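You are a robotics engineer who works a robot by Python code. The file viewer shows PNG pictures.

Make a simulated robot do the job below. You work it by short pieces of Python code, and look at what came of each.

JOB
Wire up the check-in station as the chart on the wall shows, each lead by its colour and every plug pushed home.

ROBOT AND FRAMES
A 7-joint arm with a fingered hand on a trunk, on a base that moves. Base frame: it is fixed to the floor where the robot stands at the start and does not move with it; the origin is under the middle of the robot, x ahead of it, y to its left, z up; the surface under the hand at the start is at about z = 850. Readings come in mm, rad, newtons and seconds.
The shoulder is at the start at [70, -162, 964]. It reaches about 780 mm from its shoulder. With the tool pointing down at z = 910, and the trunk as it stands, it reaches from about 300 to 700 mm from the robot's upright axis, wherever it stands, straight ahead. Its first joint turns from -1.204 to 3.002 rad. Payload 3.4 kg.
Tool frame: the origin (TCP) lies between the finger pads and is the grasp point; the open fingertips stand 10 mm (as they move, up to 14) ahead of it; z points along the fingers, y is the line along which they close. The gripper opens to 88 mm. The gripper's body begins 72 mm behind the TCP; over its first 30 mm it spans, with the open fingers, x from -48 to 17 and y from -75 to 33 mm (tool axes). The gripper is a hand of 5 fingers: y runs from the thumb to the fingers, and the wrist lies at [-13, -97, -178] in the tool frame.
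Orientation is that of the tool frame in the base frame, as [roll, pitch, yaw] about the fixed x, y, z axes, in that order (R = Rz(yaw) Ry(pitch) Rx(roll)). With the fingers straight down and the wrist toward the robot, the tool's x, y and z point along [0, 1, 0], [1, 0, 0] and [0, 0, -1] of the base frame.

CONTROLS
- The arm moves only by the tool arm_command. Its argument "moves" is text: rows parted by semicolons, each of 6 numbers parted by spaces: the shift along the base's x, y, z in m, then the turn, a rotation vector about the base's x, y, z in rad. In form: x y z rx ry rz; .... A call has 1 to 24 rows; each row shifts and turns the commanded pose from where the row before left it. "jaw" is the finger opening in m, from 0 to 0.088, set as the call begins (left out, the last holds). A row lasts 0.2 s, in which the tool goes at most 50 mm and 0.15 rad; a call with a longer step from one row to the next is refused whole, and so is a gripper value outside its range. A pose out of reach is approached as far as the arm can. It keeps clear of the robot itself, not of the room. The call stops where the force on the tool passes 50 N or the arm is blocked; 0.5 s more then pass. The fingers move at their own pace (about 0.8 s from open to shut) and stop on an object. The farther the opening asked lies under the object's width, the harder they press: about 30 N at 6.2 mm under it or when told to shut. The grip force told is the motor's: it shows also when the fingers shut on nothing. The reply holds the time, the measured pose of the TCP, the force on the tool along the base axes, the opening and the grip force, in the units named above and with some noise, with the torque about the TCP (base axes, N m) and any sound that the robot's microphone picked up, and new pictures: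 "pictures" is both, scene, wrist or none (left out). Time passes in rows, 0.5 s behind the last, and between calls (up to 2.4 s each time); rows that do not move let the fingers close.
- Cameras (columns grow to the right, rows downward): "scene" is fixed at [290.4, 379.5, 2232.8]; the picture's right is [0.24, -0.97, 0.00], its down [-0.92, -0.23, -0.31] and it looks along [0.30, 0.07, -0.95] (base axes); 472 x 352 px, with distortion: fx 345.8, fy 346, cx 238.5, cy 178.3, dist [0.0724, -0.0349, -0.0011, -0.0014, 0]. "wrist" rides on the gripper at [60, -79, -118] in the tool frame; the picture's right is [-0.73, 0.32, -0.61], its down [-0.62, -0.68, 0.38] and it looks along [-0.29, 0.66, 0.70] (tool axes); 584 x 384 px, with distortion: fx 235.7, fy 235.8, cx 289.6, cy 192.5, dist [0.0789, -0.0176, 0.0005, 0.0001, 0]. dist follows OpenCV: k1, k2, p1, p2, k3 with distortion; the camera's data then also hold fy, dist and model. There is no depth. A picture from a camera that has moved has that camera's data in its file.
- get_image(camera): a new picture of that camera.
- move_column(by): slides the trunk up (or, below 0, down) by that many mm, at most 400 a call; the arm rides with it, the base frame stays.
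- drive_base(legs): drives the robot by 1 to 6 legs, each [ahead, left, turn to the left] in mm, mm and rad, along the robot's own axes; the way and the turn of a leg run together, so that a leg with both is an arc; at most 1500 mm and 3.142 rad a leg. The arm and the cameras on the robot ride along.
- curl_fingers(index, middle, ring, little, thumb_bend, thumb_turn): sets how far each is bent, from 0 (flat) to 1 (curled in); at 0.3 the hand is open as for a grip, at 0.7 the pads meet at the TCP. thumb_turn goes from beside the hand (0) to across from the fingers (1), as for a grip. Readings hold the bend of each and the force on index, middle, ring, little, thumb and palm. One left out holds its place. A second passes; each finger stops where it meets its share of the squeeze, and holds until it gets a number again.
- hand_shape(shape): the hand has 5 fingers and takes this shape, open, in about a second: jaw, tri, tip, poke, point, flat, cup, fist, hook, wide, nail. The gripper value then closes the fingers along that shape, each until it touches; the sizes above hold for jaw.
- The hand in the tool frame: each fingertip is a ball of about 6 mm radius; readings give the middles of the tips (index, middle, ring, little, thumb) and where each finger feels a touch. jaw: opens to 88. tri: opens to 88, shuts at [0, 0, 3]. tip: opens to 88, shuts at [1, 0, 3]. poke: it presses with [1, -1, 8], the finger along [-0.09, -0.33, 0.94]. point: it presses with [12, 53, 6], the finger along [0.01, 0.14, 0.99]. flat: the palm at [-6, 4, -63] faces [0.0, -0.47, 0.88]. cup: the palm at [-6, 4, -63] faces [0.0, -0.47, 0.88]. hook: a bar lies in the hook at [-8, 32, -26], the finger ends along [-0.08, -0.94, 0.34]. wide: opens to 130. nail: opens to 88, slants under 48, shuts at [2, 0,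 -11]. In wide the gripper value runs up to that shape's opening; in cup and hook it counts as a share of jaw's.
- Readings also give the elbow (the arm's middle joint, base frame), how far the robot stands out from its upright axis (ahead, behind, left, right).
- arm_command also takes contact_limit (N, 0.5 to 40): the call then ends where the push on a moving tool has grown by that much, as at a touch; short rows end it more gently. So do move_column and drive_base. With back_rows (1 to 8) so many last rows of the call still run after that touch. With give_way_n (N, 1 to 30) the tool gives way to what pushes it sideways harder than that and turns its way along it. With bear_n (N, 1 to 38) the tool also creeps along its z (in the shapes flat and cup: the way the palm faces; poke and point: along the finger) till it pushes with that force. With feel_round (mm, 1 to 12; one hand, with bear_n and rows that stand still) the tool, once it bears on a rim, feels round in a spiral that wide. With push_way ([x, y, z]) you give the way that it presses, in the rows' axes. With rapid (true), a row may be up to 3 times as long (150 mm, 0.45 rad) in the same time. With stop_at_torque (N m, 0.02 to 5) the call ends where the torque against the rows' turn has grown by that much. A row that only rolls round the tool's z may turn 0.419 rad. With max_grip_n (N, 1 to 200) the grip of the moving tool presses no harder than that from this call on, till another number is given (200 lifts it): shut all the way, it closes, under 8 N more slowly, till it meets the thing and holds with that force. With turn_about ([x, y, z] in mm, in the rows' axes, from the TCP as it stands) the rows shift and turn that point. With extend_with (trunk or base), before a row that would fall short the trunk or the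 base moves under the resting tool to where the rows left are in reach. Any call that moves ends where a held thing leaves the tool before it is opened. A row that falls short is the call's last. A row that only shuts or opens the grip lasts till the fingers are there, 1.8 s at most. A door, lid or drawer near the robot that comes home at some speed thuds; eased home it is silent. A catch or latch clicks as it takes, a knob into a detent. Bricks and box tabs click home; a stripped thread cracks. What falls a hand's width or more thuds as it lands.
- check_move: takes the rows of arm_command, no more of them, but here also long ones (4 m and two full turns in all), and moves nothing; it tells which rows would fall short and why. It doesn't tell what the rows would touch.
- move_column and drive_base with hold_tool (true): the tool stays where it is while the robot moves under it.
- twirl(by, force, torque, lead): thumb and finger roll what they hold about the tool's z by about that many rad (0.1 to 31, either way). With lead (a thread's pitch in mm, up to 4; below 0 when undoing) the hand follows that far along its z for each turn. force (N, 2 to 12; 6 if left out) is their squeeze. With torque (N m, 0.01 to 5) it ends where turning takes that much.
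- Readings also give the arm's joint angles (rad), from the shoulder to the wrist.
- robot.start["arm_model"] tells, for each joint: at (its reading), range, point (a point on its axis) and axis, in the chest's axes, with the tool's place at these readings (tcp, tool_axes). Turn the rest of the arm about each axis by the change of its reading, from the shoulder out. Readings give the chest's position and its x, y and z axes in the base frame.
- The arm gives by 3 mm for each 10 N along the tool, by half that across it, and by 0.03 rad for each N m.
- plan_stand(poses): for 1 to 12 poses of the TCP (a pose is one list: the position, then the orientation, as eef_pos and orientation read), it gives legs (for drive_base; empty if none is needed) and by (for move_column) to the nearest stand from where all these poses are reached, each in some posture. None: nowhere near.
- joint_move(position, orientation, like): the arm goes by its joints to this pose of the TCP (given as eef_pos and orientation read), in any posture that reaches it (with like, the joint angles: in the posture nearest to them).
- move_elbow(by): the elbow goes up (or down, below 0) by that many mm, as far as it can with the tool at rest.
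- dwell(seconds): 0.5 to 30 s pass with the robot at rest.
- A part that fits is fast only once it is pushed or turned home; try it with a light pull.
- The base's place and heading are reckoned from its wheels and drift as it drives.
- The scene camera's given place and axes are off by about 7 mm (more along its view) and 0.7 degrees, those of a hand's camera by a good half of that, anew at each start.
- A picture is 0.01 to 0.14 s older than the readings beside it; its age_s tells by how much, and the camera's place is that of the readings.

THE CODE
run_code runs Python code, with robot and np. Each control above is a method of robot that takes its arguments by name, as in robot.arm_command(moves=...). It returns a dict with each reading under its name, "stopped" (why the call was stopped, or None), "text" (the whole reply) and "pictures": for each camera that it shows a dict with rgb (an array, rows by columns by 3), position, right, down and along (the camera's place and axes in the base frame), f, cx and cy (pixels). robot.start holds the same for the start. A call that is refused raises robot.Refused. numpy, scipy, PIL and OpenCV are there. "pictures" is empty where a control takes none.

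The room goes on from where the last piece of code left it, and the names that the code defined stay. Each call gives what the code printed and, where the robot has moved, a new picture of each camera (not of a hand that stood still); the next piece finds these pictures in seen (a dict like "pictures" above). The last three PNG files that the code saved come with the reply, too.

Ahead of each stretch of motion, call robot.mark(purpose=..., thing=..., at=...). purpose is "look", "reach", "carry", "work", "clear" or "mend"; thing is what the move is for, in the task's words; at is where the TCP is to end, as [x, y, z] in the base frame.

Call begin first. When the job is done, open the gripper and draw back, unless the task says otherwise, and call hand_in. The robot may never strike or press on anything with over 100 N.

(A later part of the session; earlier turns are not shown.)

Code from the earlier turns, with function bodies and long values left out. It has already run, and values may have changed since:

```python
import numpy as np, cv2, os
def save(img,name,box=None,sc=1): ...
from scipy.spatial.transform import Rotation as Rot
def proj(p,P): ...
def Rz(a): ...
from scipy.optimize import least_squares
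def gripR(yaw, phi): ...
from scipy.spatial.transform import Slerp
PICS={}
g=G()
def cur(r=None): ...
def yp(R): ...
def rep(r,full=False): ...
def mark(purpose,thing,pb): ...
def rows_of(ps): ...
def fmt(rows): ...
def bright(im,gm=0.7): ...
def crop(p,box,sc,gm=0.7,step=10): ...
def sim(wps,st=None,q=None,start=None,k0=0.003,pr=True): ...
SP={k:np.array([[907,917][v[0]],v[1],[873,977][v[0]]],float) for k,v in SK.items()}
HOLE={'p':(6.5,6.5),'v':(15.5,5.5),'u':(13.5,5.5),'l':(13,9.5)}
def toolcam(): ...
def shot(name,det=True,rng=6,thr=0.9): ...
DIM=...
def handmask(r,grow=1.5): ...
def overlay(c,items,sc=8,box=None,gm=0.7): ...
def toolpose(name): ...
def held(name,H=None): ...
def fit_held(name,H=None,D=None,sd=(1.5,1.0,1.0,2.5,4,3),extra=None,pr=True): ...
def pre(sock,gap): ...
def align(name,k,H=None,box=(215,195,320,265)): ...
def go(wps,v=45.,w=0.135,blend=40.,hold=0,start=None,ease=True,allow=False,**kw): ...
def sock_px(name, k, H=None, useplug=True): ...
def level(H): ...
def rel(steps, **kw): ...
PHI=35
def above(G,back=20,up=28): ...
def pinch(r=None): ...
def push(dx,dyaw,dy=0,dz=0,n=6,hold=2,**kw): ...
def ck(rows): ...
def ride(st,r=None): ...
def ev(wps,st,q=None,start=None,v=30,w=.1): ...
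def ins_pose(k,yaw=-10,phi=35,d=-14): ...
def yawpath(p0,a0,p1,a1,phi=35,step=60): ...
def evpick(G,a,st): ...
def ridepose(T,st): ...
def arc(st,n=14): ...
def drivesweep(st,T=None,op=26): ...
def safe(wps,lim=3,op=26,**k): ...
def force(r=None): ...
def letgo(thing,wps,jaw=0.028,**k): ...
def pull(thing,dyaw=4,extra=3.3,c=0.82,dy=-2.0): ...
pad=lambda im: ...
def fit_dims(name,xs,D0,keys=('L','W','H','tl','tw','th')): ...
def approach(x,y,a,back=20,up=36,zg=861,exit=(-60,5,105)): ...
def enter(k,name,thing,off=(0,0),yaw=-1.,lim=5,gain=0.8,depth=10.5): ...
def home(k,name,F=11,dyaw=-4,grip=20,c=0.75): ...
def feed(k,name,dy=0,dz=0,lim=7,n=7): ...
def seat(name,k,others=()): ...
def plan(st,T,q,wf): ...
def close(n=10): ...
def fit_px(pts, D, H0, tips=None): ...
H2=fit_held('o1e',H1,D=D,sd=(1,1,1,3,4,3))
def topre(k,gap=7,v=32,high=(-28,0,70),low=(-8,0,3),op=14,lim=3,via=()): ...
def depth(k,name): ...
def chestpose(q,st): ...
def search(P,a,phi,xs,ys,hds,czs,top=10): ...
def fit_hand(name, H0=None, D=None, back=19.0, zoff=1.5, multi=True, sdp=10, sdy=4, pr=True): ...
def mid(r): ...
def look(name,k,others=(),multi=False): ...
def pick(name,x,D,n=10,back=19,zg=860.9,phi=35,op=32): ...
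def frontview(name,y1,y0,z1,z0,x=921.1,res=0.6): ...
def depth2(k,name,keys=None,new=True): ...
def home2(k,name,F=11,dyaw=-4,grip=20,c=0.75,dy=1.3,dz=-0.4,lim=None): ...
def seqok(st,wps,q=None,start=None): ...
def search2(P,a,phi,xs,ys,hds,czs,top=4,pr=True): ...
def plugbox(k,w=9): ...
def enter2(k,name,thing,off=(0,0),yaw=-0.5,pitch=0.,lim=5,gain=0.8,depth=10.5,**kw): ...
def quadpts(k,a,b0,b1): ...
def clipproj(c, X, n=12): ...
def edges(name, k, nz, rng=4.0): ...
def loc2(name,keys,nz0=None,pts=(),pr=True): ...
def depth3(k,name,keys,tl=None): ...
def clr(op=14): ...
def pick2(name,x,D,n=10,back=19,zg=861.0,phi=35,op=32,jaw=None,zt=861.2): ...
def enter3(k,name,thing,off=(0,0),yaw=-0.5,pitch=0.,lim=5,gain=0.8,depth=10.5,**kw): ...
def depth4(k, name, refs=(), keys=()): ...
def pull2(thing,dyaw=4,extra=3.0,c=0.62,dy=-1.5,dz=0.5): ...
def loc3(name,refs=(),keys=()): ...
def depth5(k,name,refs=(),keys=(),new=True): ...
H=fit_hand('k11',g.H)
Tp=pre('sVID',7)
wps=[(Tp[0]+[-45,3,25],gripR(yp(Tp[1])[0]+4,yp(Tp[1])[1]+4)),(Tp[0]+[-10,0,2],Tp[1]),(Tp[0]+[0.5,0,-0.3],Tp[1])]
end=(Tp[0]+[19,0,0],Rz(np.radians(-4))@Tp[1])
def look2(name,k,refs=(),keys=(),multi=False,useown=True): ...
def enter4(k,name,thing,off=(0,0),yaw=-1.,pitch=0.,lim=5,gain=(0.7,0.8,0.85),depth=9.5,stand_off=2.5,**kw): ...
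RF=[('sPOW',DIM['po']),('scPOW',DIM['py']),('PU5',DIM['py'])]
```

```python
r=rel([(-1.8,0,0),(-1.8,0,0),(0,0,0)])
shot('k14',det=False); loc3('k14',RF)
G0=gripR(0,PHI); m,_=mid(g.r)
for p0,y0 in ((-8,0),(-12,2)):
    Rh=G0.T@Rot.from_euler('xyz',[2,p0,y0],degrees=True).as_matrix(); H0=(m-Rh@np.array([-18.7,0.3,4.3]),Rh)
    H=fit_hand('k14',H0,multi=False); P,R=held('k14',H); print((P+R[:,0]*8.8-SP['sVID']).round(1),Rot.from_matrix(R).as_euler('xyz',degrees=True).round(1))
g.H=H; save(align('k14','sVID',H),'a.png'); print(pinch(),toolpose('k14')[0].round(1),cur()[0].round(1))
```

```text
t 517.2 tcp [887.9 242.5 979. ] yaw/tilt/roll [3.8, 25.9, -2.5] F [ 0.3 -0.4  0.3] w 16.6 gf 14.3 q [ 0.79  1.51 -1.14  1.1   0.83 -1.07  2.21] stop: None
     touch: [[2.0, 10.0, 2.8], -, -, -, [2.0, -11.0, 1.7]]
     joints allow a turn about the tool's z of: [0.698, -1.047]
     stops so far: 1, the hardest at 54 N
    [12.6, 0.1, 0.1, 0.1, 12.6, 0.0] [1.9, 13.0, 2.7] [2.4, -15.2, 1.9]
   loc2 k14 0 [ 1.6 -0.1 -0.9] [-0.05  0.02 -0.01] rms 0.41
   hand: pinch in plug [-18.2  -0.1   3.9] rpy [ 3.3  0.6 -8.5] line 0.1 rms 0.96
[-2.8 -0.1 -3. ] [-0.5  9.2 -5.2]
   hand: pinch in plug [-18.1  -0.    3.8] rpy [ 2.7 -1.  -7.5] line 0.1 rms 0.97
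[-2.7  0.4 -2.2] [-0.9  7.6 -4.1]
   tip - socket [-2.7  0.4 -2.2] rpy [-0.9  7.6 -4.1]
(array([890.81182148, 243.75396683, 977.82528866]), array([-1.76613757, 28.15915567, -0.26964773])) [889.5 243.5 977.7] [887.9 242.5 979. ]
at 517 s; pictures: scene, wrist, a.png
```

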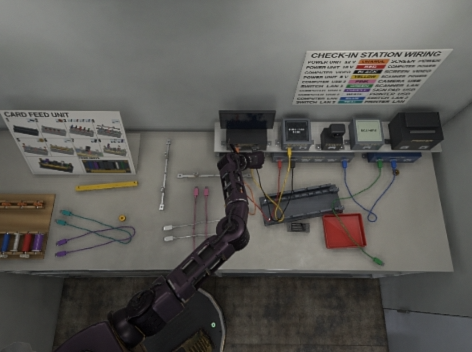

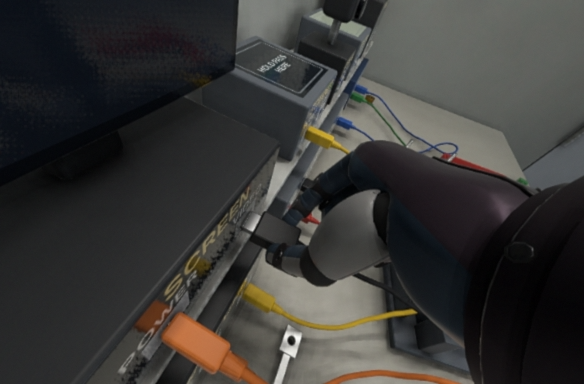

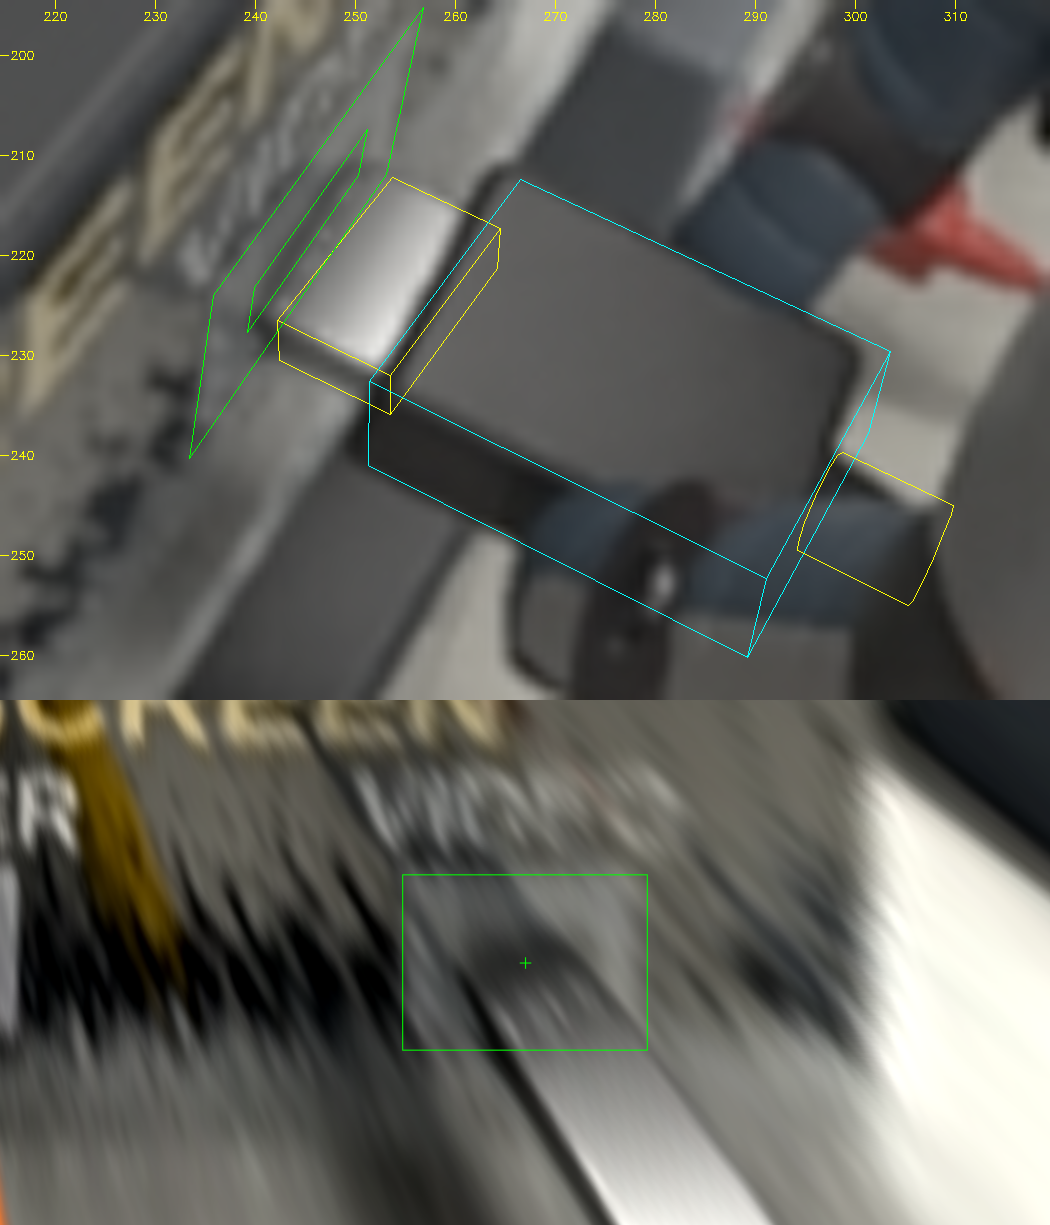

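```python
from scipy.ndimage import map_coordinates
def model_edges(c,P,R,D,rr=1.0,tip=True):
    # silhouette points of the rounded body (and tip) with outward image normals
    out=[]; oc=R.T@(c['position']-P)
    def boxedges(x0,x1,W,H,r,tag,skip=()):
        lo=np.array([x0+r,-W/2+r,-H/2+r]); hi=np.array([x1-r,W/2-r,H/2-r])
        for ax in range(3):
            b,e=[i for i in range(3) if i!=ax]
            for sb in (-1,1):
                for se in (-1,1):
                    a=np.zeros(3); a[b]=(hi if sb>0 else lo)[b]; a[e]=(hi if se>0 else lo)[e]; n=max(2,int((hi[ax]-lo[ax])/1.3))
                    for t in np.linspace(0.08,0.92,n):
                        a[ax]=lo[ax]+(hi[ax]-lo[ax])*t; v=oc-a; v[ax]=0; v/=np.linalg.norm(v)
                        nn=np.zeros(3); nn[b]=v[e]; nn[e]=-v[b]
                        if nn[b]*sb<0 or (nn[b]==0 and nn[e]*se<0): nn=-nn
                        if nn[b]*sb>=0 and nn[e]*se>=0 and (tag,ax,sb,se) not in skip:
                            u=np.zeros(3); u[ax]=1; out.append((a+r*nn,u,nn,(tag,ax,sb,se)))
    boxedges(-D['L'],0,D['W'],D['H'],rr,'b')
    if tip and not D['rnd']: boxedges(1.0,D['tl'],D['tw'],D['th'],min(rr,1.0),'t',skip=[('t',1,-1,-1),('t',1,-1,1),('t',2,-1,-1),('t',2,-1,1)])
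    return out
def meas_edges(name,c,P,R,D,rr,rng,tip=True,thr=4.):
    I=cv2.GaussianBlur(bright(PICS[name]['rgb'],0.7).astype(np.float32),(0,0),0.4); hm=handmask(PICS[name]['r'],grow=2.); E=[]; s=np.arange(-rng,rng+.01,.2)
    for a,u,nn,tag in model_edges(c,P,R,D,rr,tip):
        if tag[0]=='t' and (tip=='sides' and tag[1]!=0): continue
        if tag[0]=='b' and tag[1]==1 and tag[2]<0 and abs(a[1])<5: continue
        X=P+R@a; uv,u2,u3=proj(c,[X,X+R@u,X+R@nn])
        if np.isnan(uv).any() or not(5<uv[0]<578 and 5<uv[1]<378) or hm[int(round(uv[1])),int(round(uv[0]))]: continue
        d=(u2-uv)/np.linalg.norm(u2-uv); n2=np.array([-d[1],d[0]]); n2*=np.sign(n2@(u3-uv))
        v=np.array([np.mean([map_coordinates(I[...,ch],[uv[1]+s*n2[1]+e*d[1],uv[0]+s*n2[0]+e*d[0]],order=3,prefilter=False,mode='nearest') for e in(-.7,.7)],0) for ch in range(3)])
        gr=np.linalg.norm(np.gradient(v,s,axis=1),axis=0)/1.732; j=gr.argmax()
        if 1<j<len(s)-2 and gr[j]>thr:
            w=np.clip(gr[max(0,j-4):j+5]-0.7*gr[j],0,None); E.append((a,n2,uv+n2*(w@s[max(0,j-4):j+5]/w.sum()),min(1.,gr[j]/12),tag))
    return E
def fit_edge(name,x0,sd,D=None,rr=1.0,tip=True,pr=True,rngs=(3,2,1.5)):
    # x: pinch point in the plug (3), roll, pitch, yaw in the PHI frame
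    D=D or g.D; m,t=mid(PICS[name]['r']); G0=gripR(0,PHI); tc=toolcam(); x0=np.array(x0,float); sd=np.array(sd,float); x=x0.copy()
    def un(x): R=G0.T@Rot.from_euler('xyz',x[3:],degrees=True).as_matrix(); return m-R@x[:3],R
    for rng in rngs:
        E=meas_edges(name,tc,*un(x),D,rr,rng,tip); A=np.array([e[0] for e in E]); N=np.array([e[1] for e in E]); U=np.array([e[2] for e in E]); W=np.array([e[3] for e in E])
        def f(x): P,R=un(x); return np.r_[(x-x0)/sd,np.einsum('ij,ij->i',proj(tc,A@R.T+P)-U,N)*W/0.4]
        s=least_squares(f,x,loss='soft_l1',f_scale=1.,x_scale=sd); x=s.x
    cov=np.sqrt(np.diag(np.linalg.inv(s.jac.T@s.jac))); g.E=E; g.ex=x
    if pr: print('   edge',name,len(E),x.round(1),'+-',cov.round(1),'med %.2f px'%np.median(np.abs(s.fun[6:]*0.4/W)))
    return un(x)
def showE(name,H,box=(232,200,312,265),sc=9):
    tc=toolcam(); tc['rgb']=PICS[name]['rgb']; im=overlay(tc,[(H[0],H[1],g.D)],sc=sc,box=box,gm=0.55)
    for e in g.E: cv2.circle(im,tuple(np.round((e[2]-box[:2]+.5)*sc).astype(int).tolist()),2,(255,0,0),-1)
    return im
ims=[]
for nm,x0 in (('k10_g',[-19.2,0.2,4.5,0,-11,0]),('k11',[-19,0.3,4.5,1,-12,2]),('k12',[-19,0.3,4.5,3,-11,-4]),('k13',[-18.5,0.3,4.5,3,-11,0]),('k14',[-18.5,0.3,4.5,3,-10,-2])):
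    Hh=fit_edge(nm,x0,(2,.7,1,5,8,5)); ims.append(showE(nm,Hh)); P,R=held(nm,Hh); print('      world',(P+R[:,0]*8.8-SP['sVID']).round(1),Rot.from_matrix(R).as_euler('xyz',degrees=True).round(1))
save(np.vstack([np.hstack(ims[:2]),np.hstack(ims[3:])]),'a.png')
```

```text
edge k10_g 43 [-18.9  -2.4   0.1  -1.9 -11.8   0.7] +- [0.1 0.6 1.  4.5 1.3 0.7] med 0.26 px
      world [-360.6  103.2 -110.9] [-1.500e+00  1.000e-01  1.085e+02]
   edge k11 54 [-18.9  -2.1   0.6  -2.8 -16.5   5.7] +- [0.1 0.6 1.  3.7 1.2 0.7] med 0.24 px
      world [-177.    24.3  127.8] [ -3.6 -23.4  28. ]
   edge k12 49 [-18.9  -1.4   1.6   3.2 -18.2  -2.6] +- [0.1 0.6 1.  3.1 1.4 0.7] med 0.12 px
      world [-5.2  1.2  4.8] [ 2.2 -6.7 -5.1]
   edge k13 53 [-18.8  -0.8   2.8  -6.8  -7.9  -1.7] +- [0.1 0.4 0.8 4.8 1.4 0.8] med 0.36 px
      world [-0.9  2.2  1.3] [-9.1  1.   1.9]
   edge k14 53 [-18.6  -1.1   3.1  -4.8  -8.7  -3.3] +- [0.1 0.4 0.8 4.1 1.3 0.7] med 0.33 px
      world [-1.4  3.2  1.9] [-7.7  0.2  0.4]
at 517 s; pictures: a.png
```

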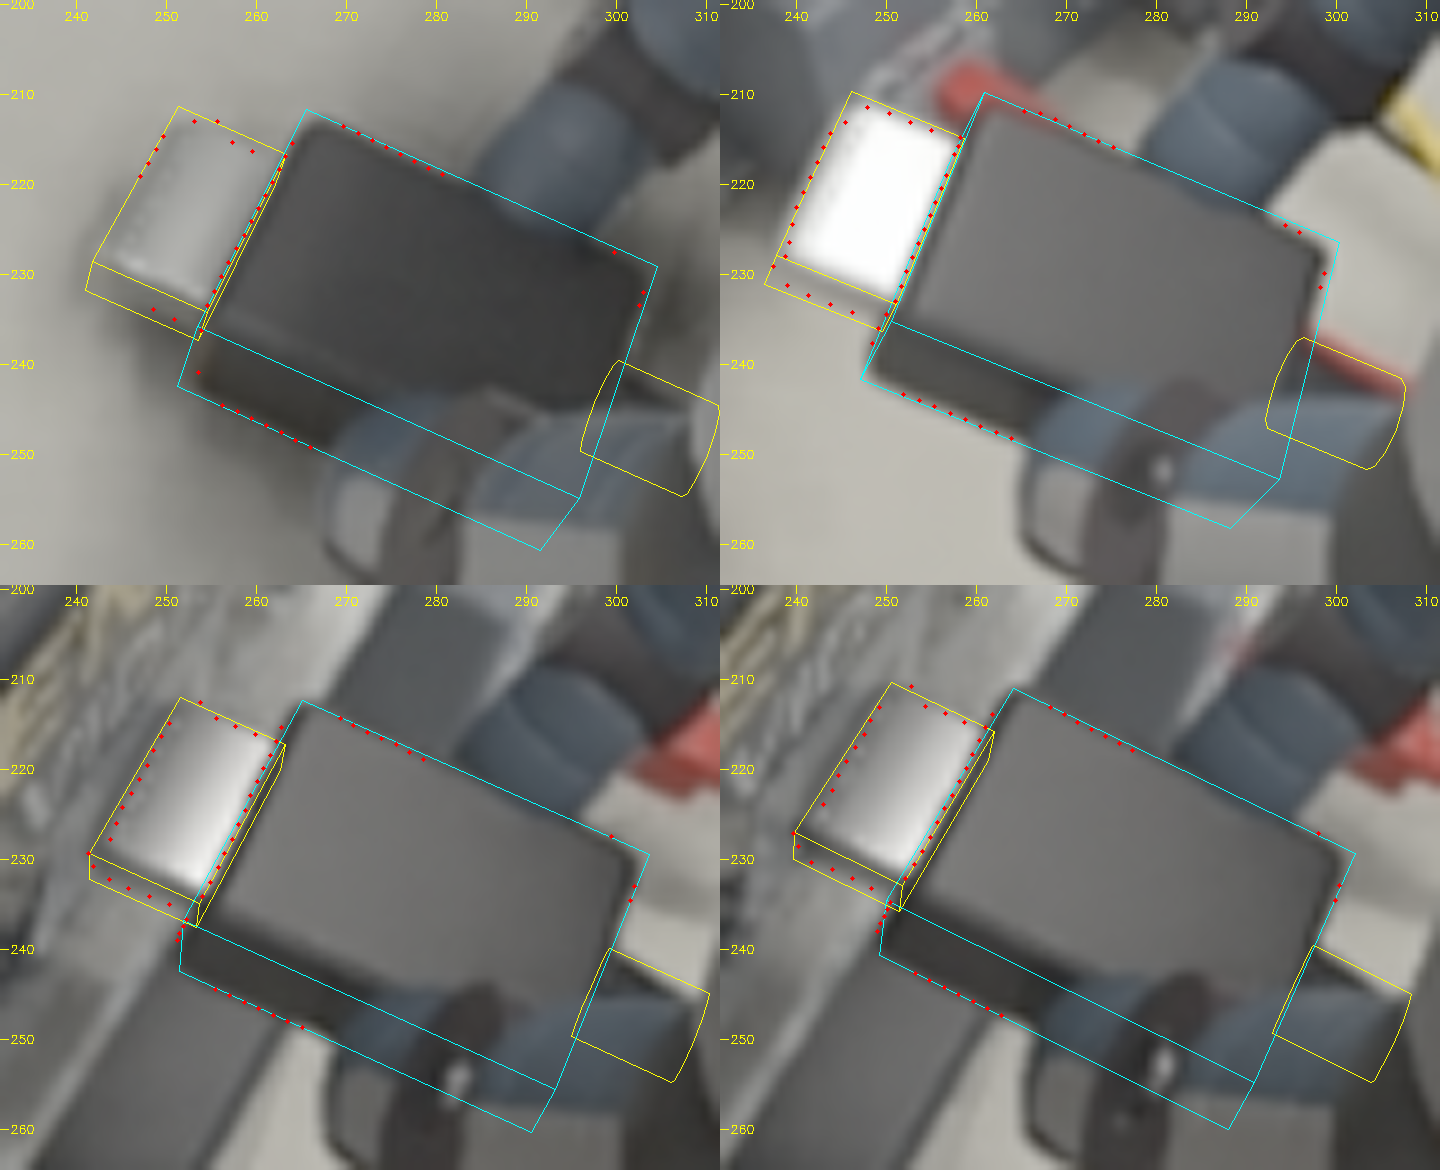

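```python
import inspect
shot('k15',det=False); n=loc3('k15',RF,('sVID',)) if False else loc3('k15',RF,())
H=fit_edge('k15',[g.ex[0],0.3,4.3,*g.ex[3:]],[2,0.2,0.3,3,4,4])
P,R=held('k15',H); print('tip-sock',(P+R[:,0]*g.D['tl']-SP['sVID']).round(1),Rot.from_matrix(R).as_euler('xyz',degrees=True).round(1))
save(showE('k15',H),'a.png'); save(crop(PICS['k15']['rgb'],(200,150,360,290),6) if False else cv2.resize(bright(PICS['k15']['rgb'])[150:290,190:370],None,fx=6,fy=6,interpolation=cv2.INTER_CUBIC),'b.png')
```

```text
   loc2 k15 0 [ 1.5 -0.1 -0.9] [-0.05  0.02 -0.03] rms 0.44
   edge k15 54 [-18.7  -0.4   4.2  -4.6  -9.1  -2.8] +- [0.1 0.3 0.3 2.4 1.1 0.7] med 0.33 px
tip-sock [-1.3  2.6  1. ] [-7.4 -0.2  1. ]
at 517 s; pictures: a.png, b.png
```

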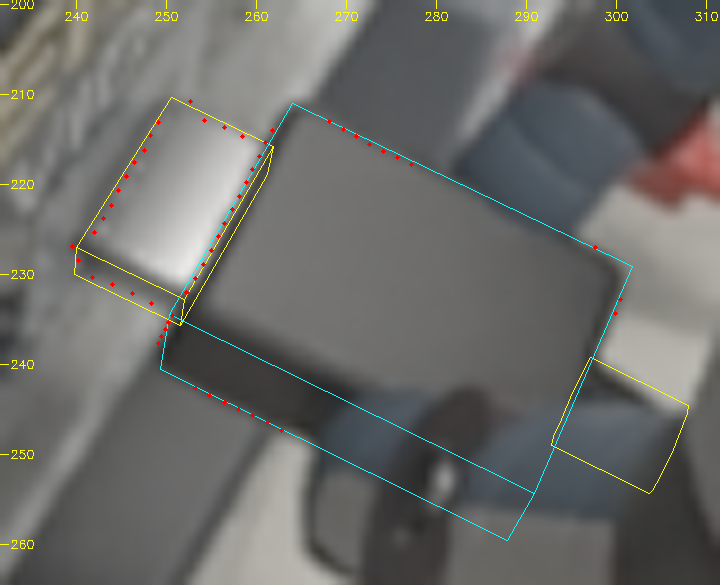

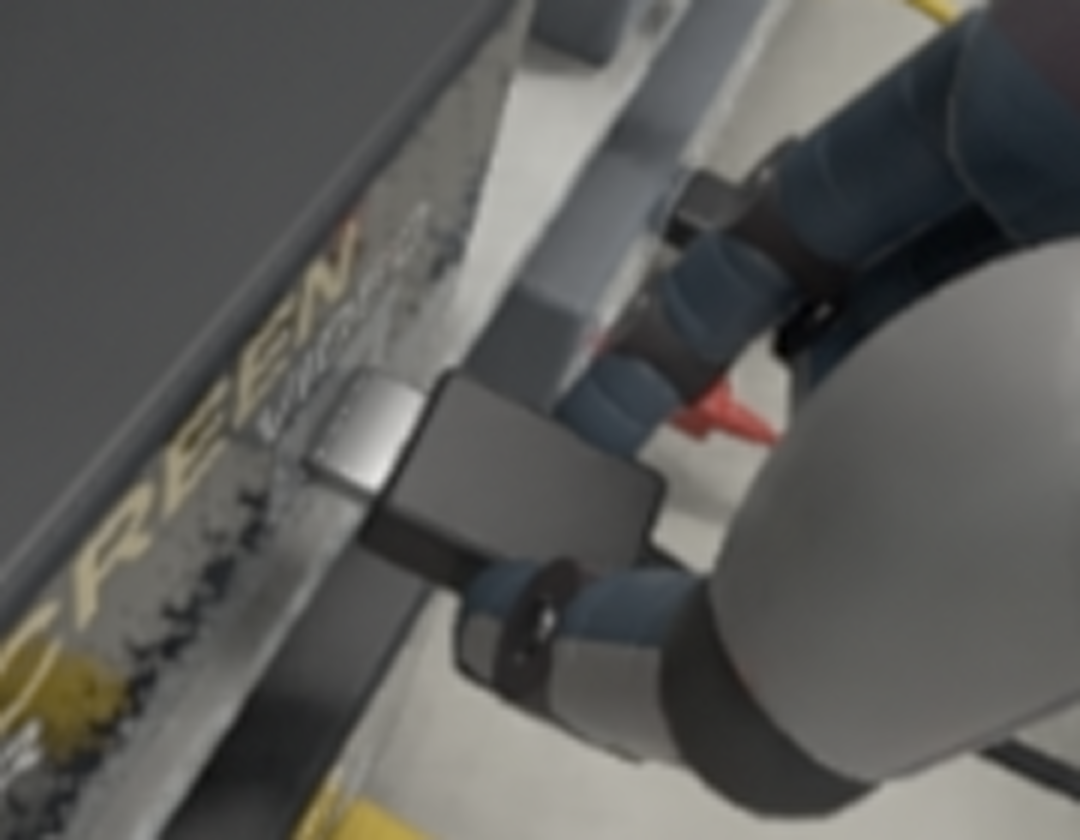

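```python
g.H=H
P,R=held('k15',H); tip=P+R[:,0]*g.D['tl']
p1,R1=cur(); tp,_=toolpose('k15'); tip=tip+p1-tp
Rr=Rz(np.radians(-3.0)); p2=tip+Rr@(p1-tip)+[-0.3,-2.3,-0.8]
ps=[(p1,R1),((p1+p2)/2,Rz(np.radians(-1.5))@R1),(p2,Rr@R1)]+[(p2+[1.5*i,0,0],Rr@R1) for i in range(1,8)]
mark('work','black lead: plug into SCREEN VIDEO',p2+[10,0,0])
r=rep(robot.arm_command(moves=fmt(rows_of(ps)),contact_limit=4.5,jaw=0.0,max_grip_n=15)); print(r['finger forces'],r['fingertips'][0],r['fingertips'][4])
shot('k16',det=False); loc3('k16',RF,())
H2=fit_edge('k16',g.ex,[2,0.2,0.3,3,4,4],tip=False)
P,R=held('k16',H2); print('tip-sock',(P+R[:,0]*g.D['tl']-SP['sVID']).round(1),Rot.from_matrix(R).as_euler('xyz',degrees=True).round(1))
save(showE('k16',H2),'a.png'); save(cv2.resize(bright(PICS['k16']['rgb'])[150:290,190:370],None,fx=6,fy=6,interpolation=cv2.INTER_CUBIC),'b.png')
```

```text
Traceback (most recent call last):
  File "code298", line 7, in <module>
    r=rep(robot.arm_command(moves=fmt(rows_of(ps)),contact_limit=4.5,jaw=0.0,max_grip_n=15)); print(r['finger forces'],r['fingertips'][0],r['fingertips'][4])
                                      ~~~~~~~^^^^
  File "code10", line 56, in rows_of
    return [np.r_[M@(b[0]-a[0])/1000,M@(b[1]*a[1].inv()).as_rotvec()] for a,b in zip(ps[:-1],ps[1:])]
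                                             ^^^^^^^^
AttributeError: 'numpy.ndarray' object has no attribute 'inv'
at 517 s; pictures: none, as the robot has not moved
```

```python
ps=[(a,Rot.from_matrix(b)) for a,b in ps]
r=rep(robot.arm_command(moves=fmt(rows_of(ps)),contact_limit=4.5,jaw=0.0,max_grip_n=15)); print(r['finger forces'],r['fingertips'][0],r['fingertips'][4])
shot('k16',det=False); loc3('k16',RF,())
H2=fit_edge('k16',g.ex,[2,0.2,0.3,3,4,4],tip=False)
P,R=held('k16',H2); print('tip-sock',(P+R[:,0]*g.D['tl']-SP['sVID']).round(1),Rot.from_matrix(R).as_euler('xyz',degrees=True).round(1))
save(showE('k16',H2),'a.png'); save(cv2.resize(bright(PICS['k16']['rgb'])[150:290,190:370],None,fx=6,fy=6,interpolation=cv2.INTER_CUBIC),'b.png')
```

```text
t 519.1 tcp [891.  241.5 978.2] yaw/tilt/roll [0.4, 25.7, -2.2] F [-4.2 -0.1 -0.4] w 17.0 gf 15.1 q [ 0.81  1.47 -1.12  1.04  0.81 -1.12  2.21] stop: stopped in row 7: the force on the tool changed by as much as was asked; the commanded pose now lies on the row's line, as far along as the tool got
     touch: [[0.9, 10.9, 3.0], -, -, -, [1.1, -10.5, 1.5]]
     joints allow a turn about the tool's z of: [0.524, -1.222]
     stops so far: 1, the hardest at 54 N
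     stopped in row 7: the force on the tool changed by as much as was asked; the commanded pose now lies on the row's line, as far along as the tool got
[13.2, 0.0, 0.0, 0.1, 13.7, 0.0] [1.9, 13.0, 2.7] [0.9, -15.3, 1.5]
   loc2 k16 0 [ 0.5 -0.3 -0.7] [-0.04 -0.    0.01] rms 0.37
   edge k16 35 [-18.4  -1.    4.1  -4.5 -14.9   1.1] +- [0.1 0.3 0.3 2.9 3.  1.1] med 0.26 px
tip-sock [-0.2  1.1  3.4] [-6.6 -5.6  1.7]
at 519 s; pictures: scene, wrist, a.png, b.png
```

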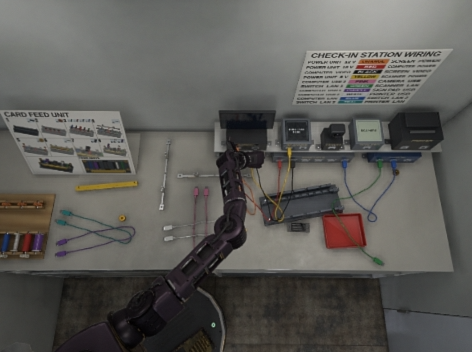

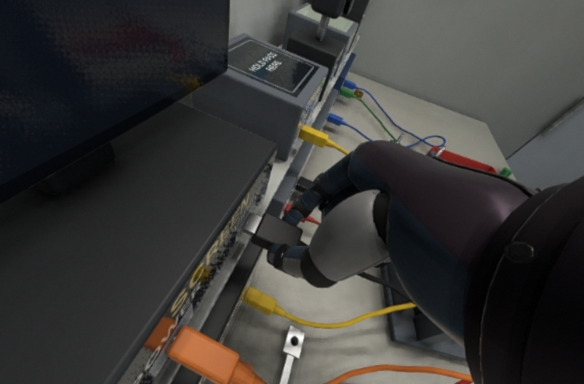

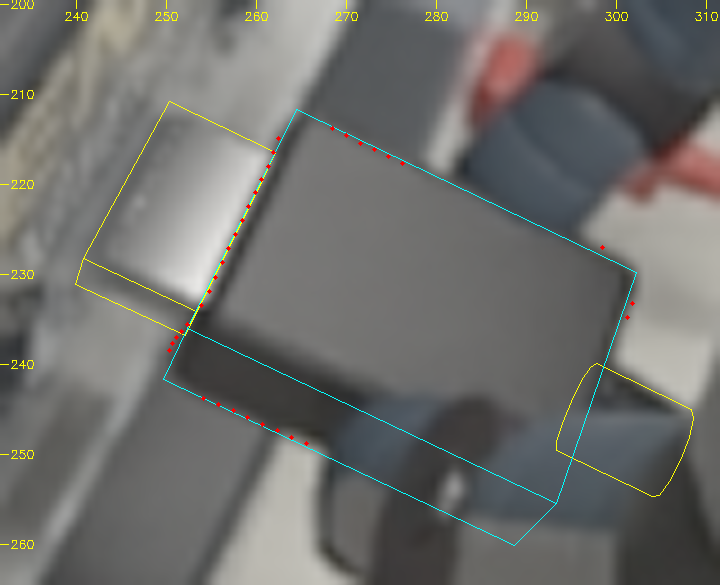

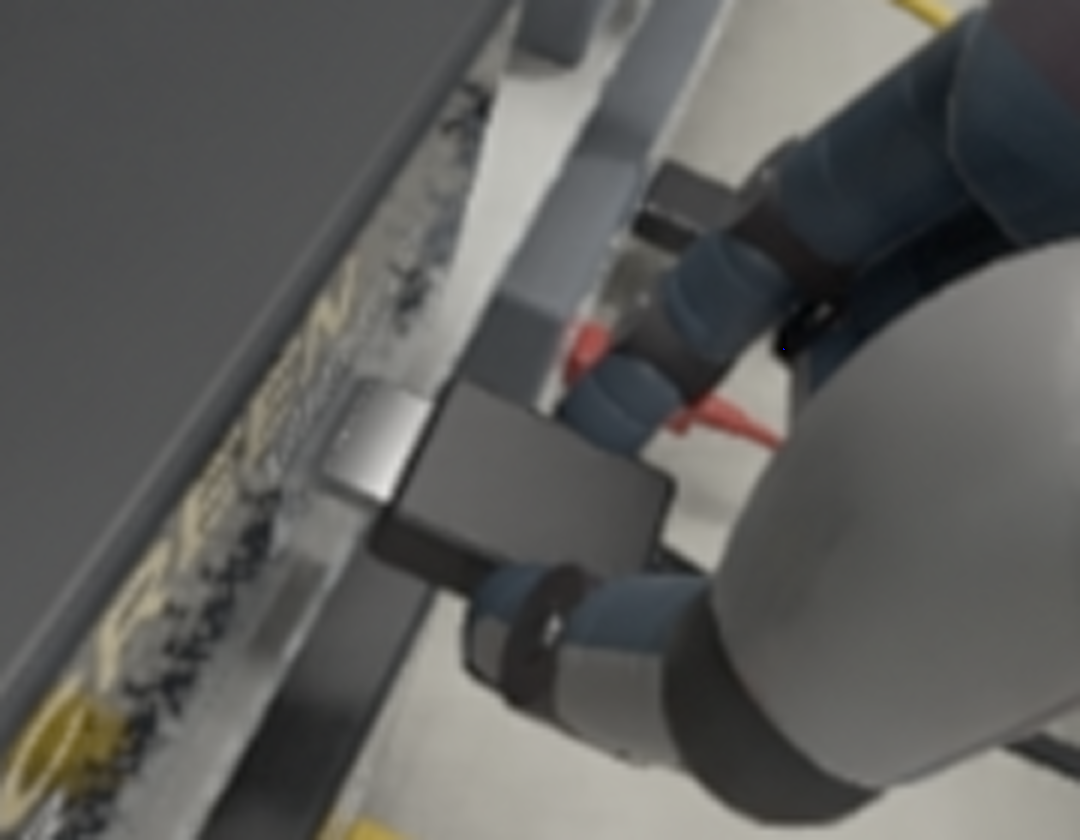

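```python
ks=[k for k in PICS if k.startswith('k')]; print(ks)
print(DIM['v'],HOLE,PHI)
sel=ks[-9:]
ims=[]
for k in sel:
    im=cv2.resize(bright(PICS[k]['rgb'],0.6)[195:275,228:318],None,fx=5,fy=5,interpolation=cv2.INTER_CUBIC); cv2.putText(im,k,(5,20),0,0.7,(255,255,0),2); ims.append(im)
    r=PICS[k]['r']; print(k,r['time_s'],toolpose(k)[0].round(1),yp(toolpose(k)[1]),r['fingertips'][0],r['fingertips'][4],r.get('touch'))
save(np.vstack([np.hstack(ims[i:i+3]) for i in (0,3,6)]),'a.png')
```

```text
['k1a', 'k1b', 'k1b_g', 'k1', 'k2', 'k3', 'k3_e', 'k4', 'k5', 'k6', 'k7', 'k8', 'k9', 'k10', 'k10_g', 'k11', 'k12', 'k13', 'k14', 'k15', 'k16']
{'L': np.float64(28.631248906701593), 'W': np.float64(19.55785484498154), 'H': np.float64(9.850948469774101), 'tl': 8.8, 'tw': 14.3, 'th': 4.6, 'rnd': False} {'p': (6.5, 6.5), 'v': (15.5, 5.5), 'u': (13.5, 5.5), 'l': (13, 9.5)} 35
k9 500.7 [551.4 309.5 885.6] (np.float64(113.7), np.float64(28.3), np.float64(-0.3)) [-0.1, 23.1, 2.8] [0.6, -23.5, 1.6] None
k10 502.7 [569.5 317.8 886.9] (np.float64(120.6), np.float64(23.6), np.float64(-0.0)) [-0.1, 23.1, 2.8] [0.6, -23.5, 1.6] None
k10_g 506.3 [571.8 319.1 862.9] (np.float64(107.8), np.float64(23.2), np.float64(0.3)) [-0.1, 13.5, 2.4] [-0.3, -14.2, 2.3] [[0.3, 11.0, 2.9], None, None, None, [0.0, -10.2, 2.9]]
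k11 510.7 [ 719.1  250.5 1088.3] (np.float64(22.0), np.float64(41.9), np.float64(-0.1)) [4.6, 13.5, 2.8] [1.7, -14.1, 1.5] [[3.9, 9.3, 3.6], None, None, None, [2.7, -11.5, 1.6]]
k12 514.2 [885.  243.3 975.8] (np.float64(-2.7), np.float64(23.5), np.float64(-0.5)) [2.0, 12.3, 3.4] [2.8, -15.6, 1.6] [[1.8, 10.7, 3.1], None, None, None, [2.7, -11.9, 2.2]]
k13 516.5 [891.3 242.3 978.2] (np.float64(3.7), np.float64(26.0), np.float64(-2.0)) [0.5, 13.1, 3.0] [0.3, -15.2, 1.9] [[0.9, 9.5, 2.2], None, None, None, [0.4, -10.5, 2.2]]
k14 517.2 [889.5 243.5 977.7] (np.float64(3.7), np.float64(25.9), np.float64(-2.4)) [1.9, 13.0, 2.7] [2.4, -15.2, 1.9] [[2.0, 10.0, 2.8], None, None, None, [2.0, -11.0, 1.7]]
k15 517.2 [889.4 243.5 977.7] (np.float64(3.8), np.float64(25.9), np.float64(-2.4)) [1.9, 13.0, 2.7] [2.4, -15.2, 1.9] [[2.0, 10.0, 2.8], None, None, None, [2.0, -11.0, 1.7]]
k16 519.1 [891.3 241.5 977.6] (np.float64(0.5), np.float64(25.8), np.float64(-2.3)) [1.9, 13.0, 2.7] [0.9, -15.3, 1.5] [[0.9, 10.9, 3.0], None, None, None, [1.1, -10.5, 1.5]]
at 519 s; pictures: a.png
```

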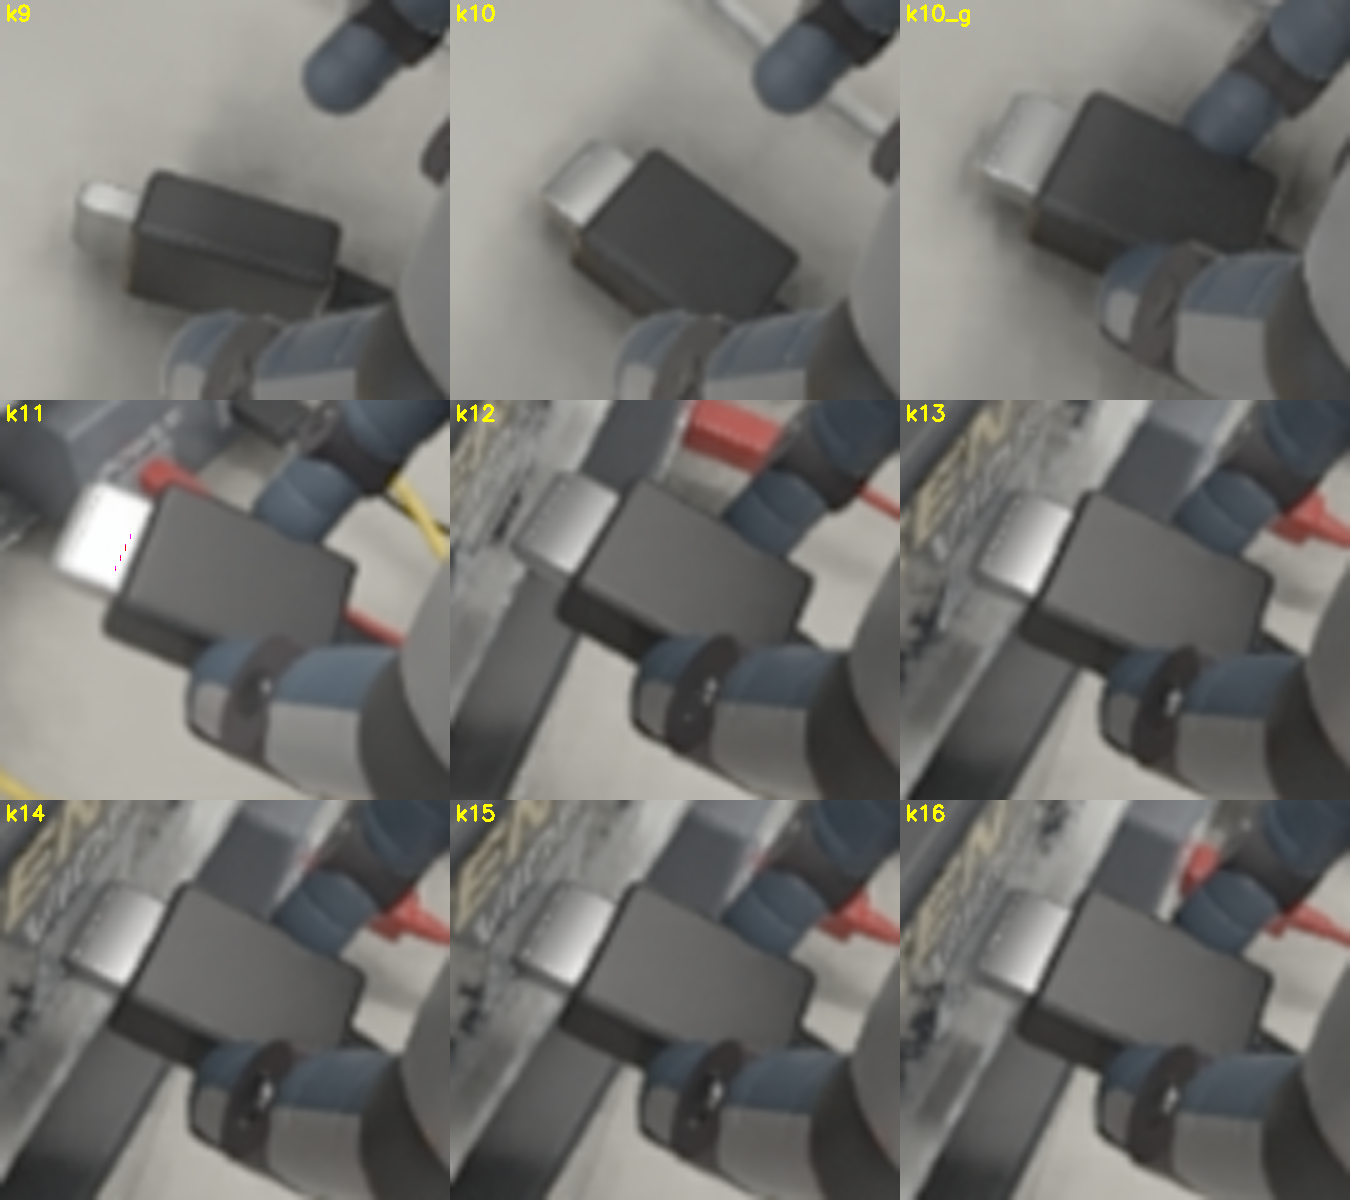

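```python
print(list(PICS.keys()))
def pin2(name):
    r=PICS[name]['r']; p,R=toolpose(name); t=np.array(r['fingertips']); return p+R@((t[0]+t[4])/2)
for k in list(PICS.keys()):
    if k[0] in 'oyk':
        try:
            r=PICS[k]['r']
            if r['gripper_force']>3: print(k,r['time_s'],'pinch',pin2(k).round(1),'ytr',np.round(yp(toolpose(k)[1]),1),'w',r['grip_width'],'nz',np.round(PICS[k].get('nz',np.zeros(6))[:3],1),'F',np.round(r['ft_force'],1))
        except Exception as e: print(k,e)
```

```text
['look1', 'w1', 'look2', 'look3', 'look4', 'look5', 'look6', 'look7', 'look8', 'look9', 'f1', 'f2', 'f3', 'f4', 'f5', 'r1a', 'r1b', 'r1c', 'r1d', 'r1e', 'r1f', 'r1g', 'r1h', 'r1i', 'm1', 'm2', 'm3', 'm4', 'm5', 'm6', 'm7', 'm8', 'm9', 'm10', 'm11', 'm12', 'm13', 'm14', 'm15', 'm16', 'm17', 'm18', 'm19', 'r2a', 'r2a_g', 'r2b', 'r2c', 'r2d', 'r2e', 'r2f', 'r2g', 'r2h', 'r2i', 'r2j', 'r2k', 'r2l', 'r2m', 'r2n', 'r2o', 'r2p', 'r2q', 'r2r', 'r2s', 'r1x', 'r1y', 'r1z', 'b1a', 'b1a_g', 'b1b', 'b1c', 'b1d', 'b1e', 'b1f', 'b2a', 'b2a_g', 'b2b', 'b2c', 'b2c_e', 'b2e', 'b2f', 'b2g', 'o1a', 'o1b', 'o1b_g', 'o1c', 'o1d', 'o1e', 'o1f', 'o1f_e', 'o1g', 'o1h', 'o1i', 'o2a', 'o2b', 'o2b_g', 'o2c', 'o2d', 'o2e', 'o2f', 'o2g', 'o2h', 'o2i', 'o2j', 'o2j_e', 'o2k', 'o2l', 'o2m', 'o2n', 'k1a', 'k1b', 'k1b_g', 'tmp', 'k1', 'k2', 'k3', 'k3_e', 'k4', 'k5', 'k6', 'k7', 'g1', 'g2', 'g2_g', 'g3', 'g3b', 'g4', 'g5', 'g6', 'g7', 'g8', 'g9', 'g10', 'g10_e', 'g11', 'g12', 'g13', 'g14', 'g15', 'g16', 'y1', 'y1_g', 'y2', 'y3', 'y4', 'y5', 'y6', 'y7', 'y8', 'y9', 'y10', 'y11', 'y12', 'y13', 'y14', 'y15', 'y16', 'y17', 'y18', 'y19', 'y20', 'y21', 'y22', 'y23', 'k8', 'k9', 'k10', 'k10_g', 'k11', 'k12', 'k13', 'k14', 'k15', 'k16']
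o1b_g 245.0 pinch [544.8 182.8 859.7] ytr [-150.1   26.7    0. ] w 8.6 nz [0. 0. 0.] F [ 0.  -0.6 -0.3]
o1c 254.6 pinch [684.4 432.3 997.4] ytr [31.  27.8  0.1] w 6.0 nz [0.  0.  0.3] F [ 0.  -0.7 -0.3]
o1d 254.6 pinch [684.3 432.3 997. ] ytr [31.  27.7  0.1] w 6.0 nz [0. 0. 0.] F [ 0.  -0.7 -0.3]
o1e 255.8 pinch [682.7 430.7 995.8] ytr [31.  27.7  0.1] w 6.1 nz [0. 0. 0.] F [ 0.1 -1.  -0.1]
o1f 259.1 pinch [868.5 304.7 878. ] ytr [ 9.6 25.3  1.5] w 7.6 nz [-0.9 -0.2  0.3] F [-0.2 -0.8 -0.6]
o1f_e 261.5 pinch [879.7 303.6 878.5] ytr [ 2.6 30.2  1. ] w 7.6 nz [-0.9 -0.2  0.3] F [-0.1 -2.2 -0.2]
o1g 263.0 pinch [883.9 302.3 879.9] ytr [-0.4 30.1  1.1] w 8.3 nz [-0.9 -0.2  0.3] F [-8.9 -2.4  0.8]
o1h 265.0 pinch [890.4 303.7 879.8] ytr [-5.6 29.7  0.8] w 8.3 nz [-0.9 -0.2  0.3] F [-13.   -2.5  -1.6]
o2b_g 283.8 pinch [560.8 137.8 857.1] ytr [-129.5   25.9   -0. ] w 9.5 nz [0. 0. 0.] F [ 1.8 -0.3  3.1]
o2c 293.5 pinch [ 672.4  437.7 1047.7] ytr [26.1 27.   0.2] w 2.5 nz [-0.  -0.   0.3] F [ 0.4 -0.8 -0.4]
o2d 297.6 pinch [773.9 391.5 860.8] ytr [18.3 30.1  0.1] w 2.8 nz [ 0.1  0.3 -0.2] F [-0.3 -0.1  1.4]
o2h 306.6 pinch [781.4 398.  863.7] ytr [-37.2  11.1  -0.2] w 8.2 nz [0. 0. 0.] F [-1.5  0.   0.4]
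o2i 310.3 pinch [815.4 340.8 991.4] ytr [-2.3 36.8  0. ] w 7.8 nz [-0.  -0.  -0.1] F [ 0.7 -0.1  0.3]
o2j 311.7 pinch [886.4 316.4 970.2] ytr [ 0.2 42.  -0.2] w 7.3 nz [-0.6  0.   0.3] F [ 0.9  0.7 -0.2]
o2j_e 314.1 pinch [895.5 314.7 971.3] ytr [-1.5 42.  -0.2] w 7.3 nz [-0.6  0.   0.3] F [-1.2  0.3 -1.1]
o2k 315.5 pinch [901.4 311.1 972.2] ytr [-5.8 42.1 -0.1] w 7.3 nz [-0.6  0.   0.3] F [-6.6 -3.7 -0.2]
o2l 317.9 pinch [902.6 312.9 970.1] ytr [-10.9  42.1  -0.1] w 6.5 nz [-0.6  0.   0.3] F [-7.5 -4.4  0.7]
o2m 319.1 pinch [906.  313.7 970.9] ytr [-16.   41.9  -0.3] w 5.2 nz [-0.6  0.   0.3] F [-12.3  -2.6   2. ]
k1b_g 339.0 pinch [545.9 667.3 860.7] ytr [-85.8  31.1   0.4] w 14.4 nz [0. 0. 0.] F [ 0.7 -0.3 -0.2]
k1 350.4 pinch [ 633.9  176.7 1156. ] ytr [39.8 31.7  0.1] w 14.2 nz [ 0.  -0.  -0.6] F [ 0.   0.6 -0.8]
k2 358.0 pinch [785.8  81.6 962.4] ytr [ 4.  30.7 -0.3] w 14.2 nz [-0.  0. -0.] F [0.4 0.2 0.1]
k3 360.7 pinch [870.3  84.7 876.8] ytr [-0.6 21.  -0.1] w 13.4 nz [-0.3  1.8 -0. ] F [0.3 0.6 1.1]
k3_e 363.0 pinch [880.4  85.8 878.3] ytr [-2.2 23.4 -0.1] w 14.3 nz [-0.3  1.8 -0. ] F [-2.9 -0.7  0. ]
k4 363.0 pinch [881.2  84.4 878.3] ytr [-2.2 23.4 -0.1] w 14.3 nz [ 0.6  0.5 -0. ] F [-2.9 -0.7  0. ]
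k5 365.1 pinch [888.5  85.  879.6] ytr [-6.1 23.2 -0.1] w 13.6 nz [ 0.6  0.5 -0. ] F [-13.2  -1.6   0.7]
k6 366.4 pinch [886.2  85.1 878.4] ytr [-1.7 23.5 -0.2] w 13.6 nz [ 0.  -0.6  0.9] F [2.2 0.3 2.1]
y1_g 426.3 pinch [ 771.6 -252.9  857.9] ytr [25.5 30.1 -0. ] w 5.1 nz [-0.2 -0.1 -0. ] F [-0.2  0.1  1.5]
y2 428.3 pinch [ 836.7 -234.4  962.1] ytr [ 7.5 34.   0. ] w 5.1 nz [0. 0. 0.] F [ 0.2  0.6 -0.3]
y3 432.2 pinch [ 840.6  141.6 1002.1] ytr [ 7.5 34.   0.1] w 4.4 nz [0.  0.  0.3] F [0.1 0.4 0.7]
y4 433.7 pinch [887.9 114.3 975. ] ytr [-0.8 25.5 -0.4] w 4.1 nz [0.6 0.2 1.1] F [0.  0.2 0. ]
y5 436.1 pinch [899.4 110.6 974.9] ytr [-2.9 23.6 -0.3] w 4.9 nz [ 0.8 -0.2 -0.1] F [-1.1 -0.1 -0.2]
y6 438.5 pinch [904.1 109.9 974.8] ytr [-10.6  23.2  -0.6] w 3.9 nz [ 1.6 -0.5 -0.2] F [-10.3  -0.1   0.5]
y7 439.8 pinch [907.6 110.9 972.5] ytr [-10.5  23.1  -0.5] w 3.9 nz [ 2.5 -0.6 -0. ] F [-8.7 -2.7  2.7]
y8 441.1 pinch [906.  112.4 973.7] ytr [-3.4 23.4 -0.5] w 3.9 nz [ 1.4 -0.5  0.2] F [2.8 1.1 0.2]
y12 454.9 pinch [ 823.3 -300.2  858.4] ytr [101.8 -20.2  -0.4] w 3.2 nz [0. 0. 0.] F [0.1 0.3 2.1]
y13 457.7 pinch [ 757.2 -329.2  856.8] ytr [ 1.563e+02 -2.710e+01 -1.000e-01] w 4.4 nz [0. 0. 0.] F [0.2 0.7 1.9]
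y17 473.2 pinch [ 777.5 -327.9  858.6] ytr [-60.   32.   -0.1] w 8.7 nz [0. 0. 0.] F [-0.3 -0.3  0.5]
y18 477.2 pinch [ 790.3 -129.  1083.4] ytr [17.7 34.9  0.2] w 8.1 nz [0. 0. 0.] F [ 0.2  0.5 -0.5]
y19 482.2 pinch [ 712.5  225.2 1145.4] ytr [ 6.6 35.   0.2] w 8.9 nz [-0. -0. -0.] F [-0.3  0.1  0.2]
y20 485.7 pinch [868.7 252.7 878.3] ytr [ 6.5 27.1  0.8] w 8.8 nz [ 0.5  1.2 -0.1] F [ 0.1  0.  -0.7]
y21 488.0 pinch [883.3 249.9 879.3] ytr [ 1.8 30.9  0.6] w 8.8 nz [0.8 1.1 0.5] F [-2.6 -1.3  0. ]
y22 490.2 pinch [890.2 251.2 878.9] ytr [-4.9 30.8  0.5] w 8.2 nz [1.4 0.1 0.2] F [-9.9 -3.5  0.8]
y23 491.8 pinch [887.9 252.6 878.6] ytr [ 1.  30.9  0.6] w 8.9 nz [ 1.5  1.  -0.2] F [ 2.4 -0.9 -0.2]
k10_g 506.3 pinch [571.2 319.7 860.7] ytr [107.8  23.2   0.3] w 17.2 nz [0. 0. 0.] F [ 1.   0.2 -0.2]
k11 510.7 pinch [ 722.5  252.2 1088.8] ytr [22.  41.9 -0.1] w 17.6 nz [0.5 1.1 0.4] F [ 0.1 -0.2 -0.5]
k12 514.2 pinch [888.2 244.8 974.5] ytr [-2.7 23.5 -0.5] w 16.6 nz [ 1.4 -0.1 -0.6] F [ 1.1 -0.1 -0.1]
k13 516.5 pinch [892.6 243.4 976.1] ytr [ 3.7 26.  -2. ] w 16.6 nz [ 1.4 -0.6 -0.5] F [-3.  -1.7 -0.2]
k14 517.2 pinch [892.4 244.7 976.6] ytr [ 3.7 25.9 -2.4] w 16.6 nz [ 1.6 -0.1 -0.9] F [ 0.4 -0.3  0.3]
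k15 517.2 pinch [892.3 244.7 976.6] ytr [ 3.8 25.9 -2.4] w 16.6 nz [ 1.5 -0.1 -0.9] F [ 0.4 -0.3  0.3]
k16 519.1 pinch [893.5 242.6 976.3] ytr [ 0.5 25.8 -2.3] w 17.0 nz [ 0.5 -0.3 -0.7] F [-4.1 -1.  -0.4]
at 519 s; pictures: none, as the robot has not moved
```

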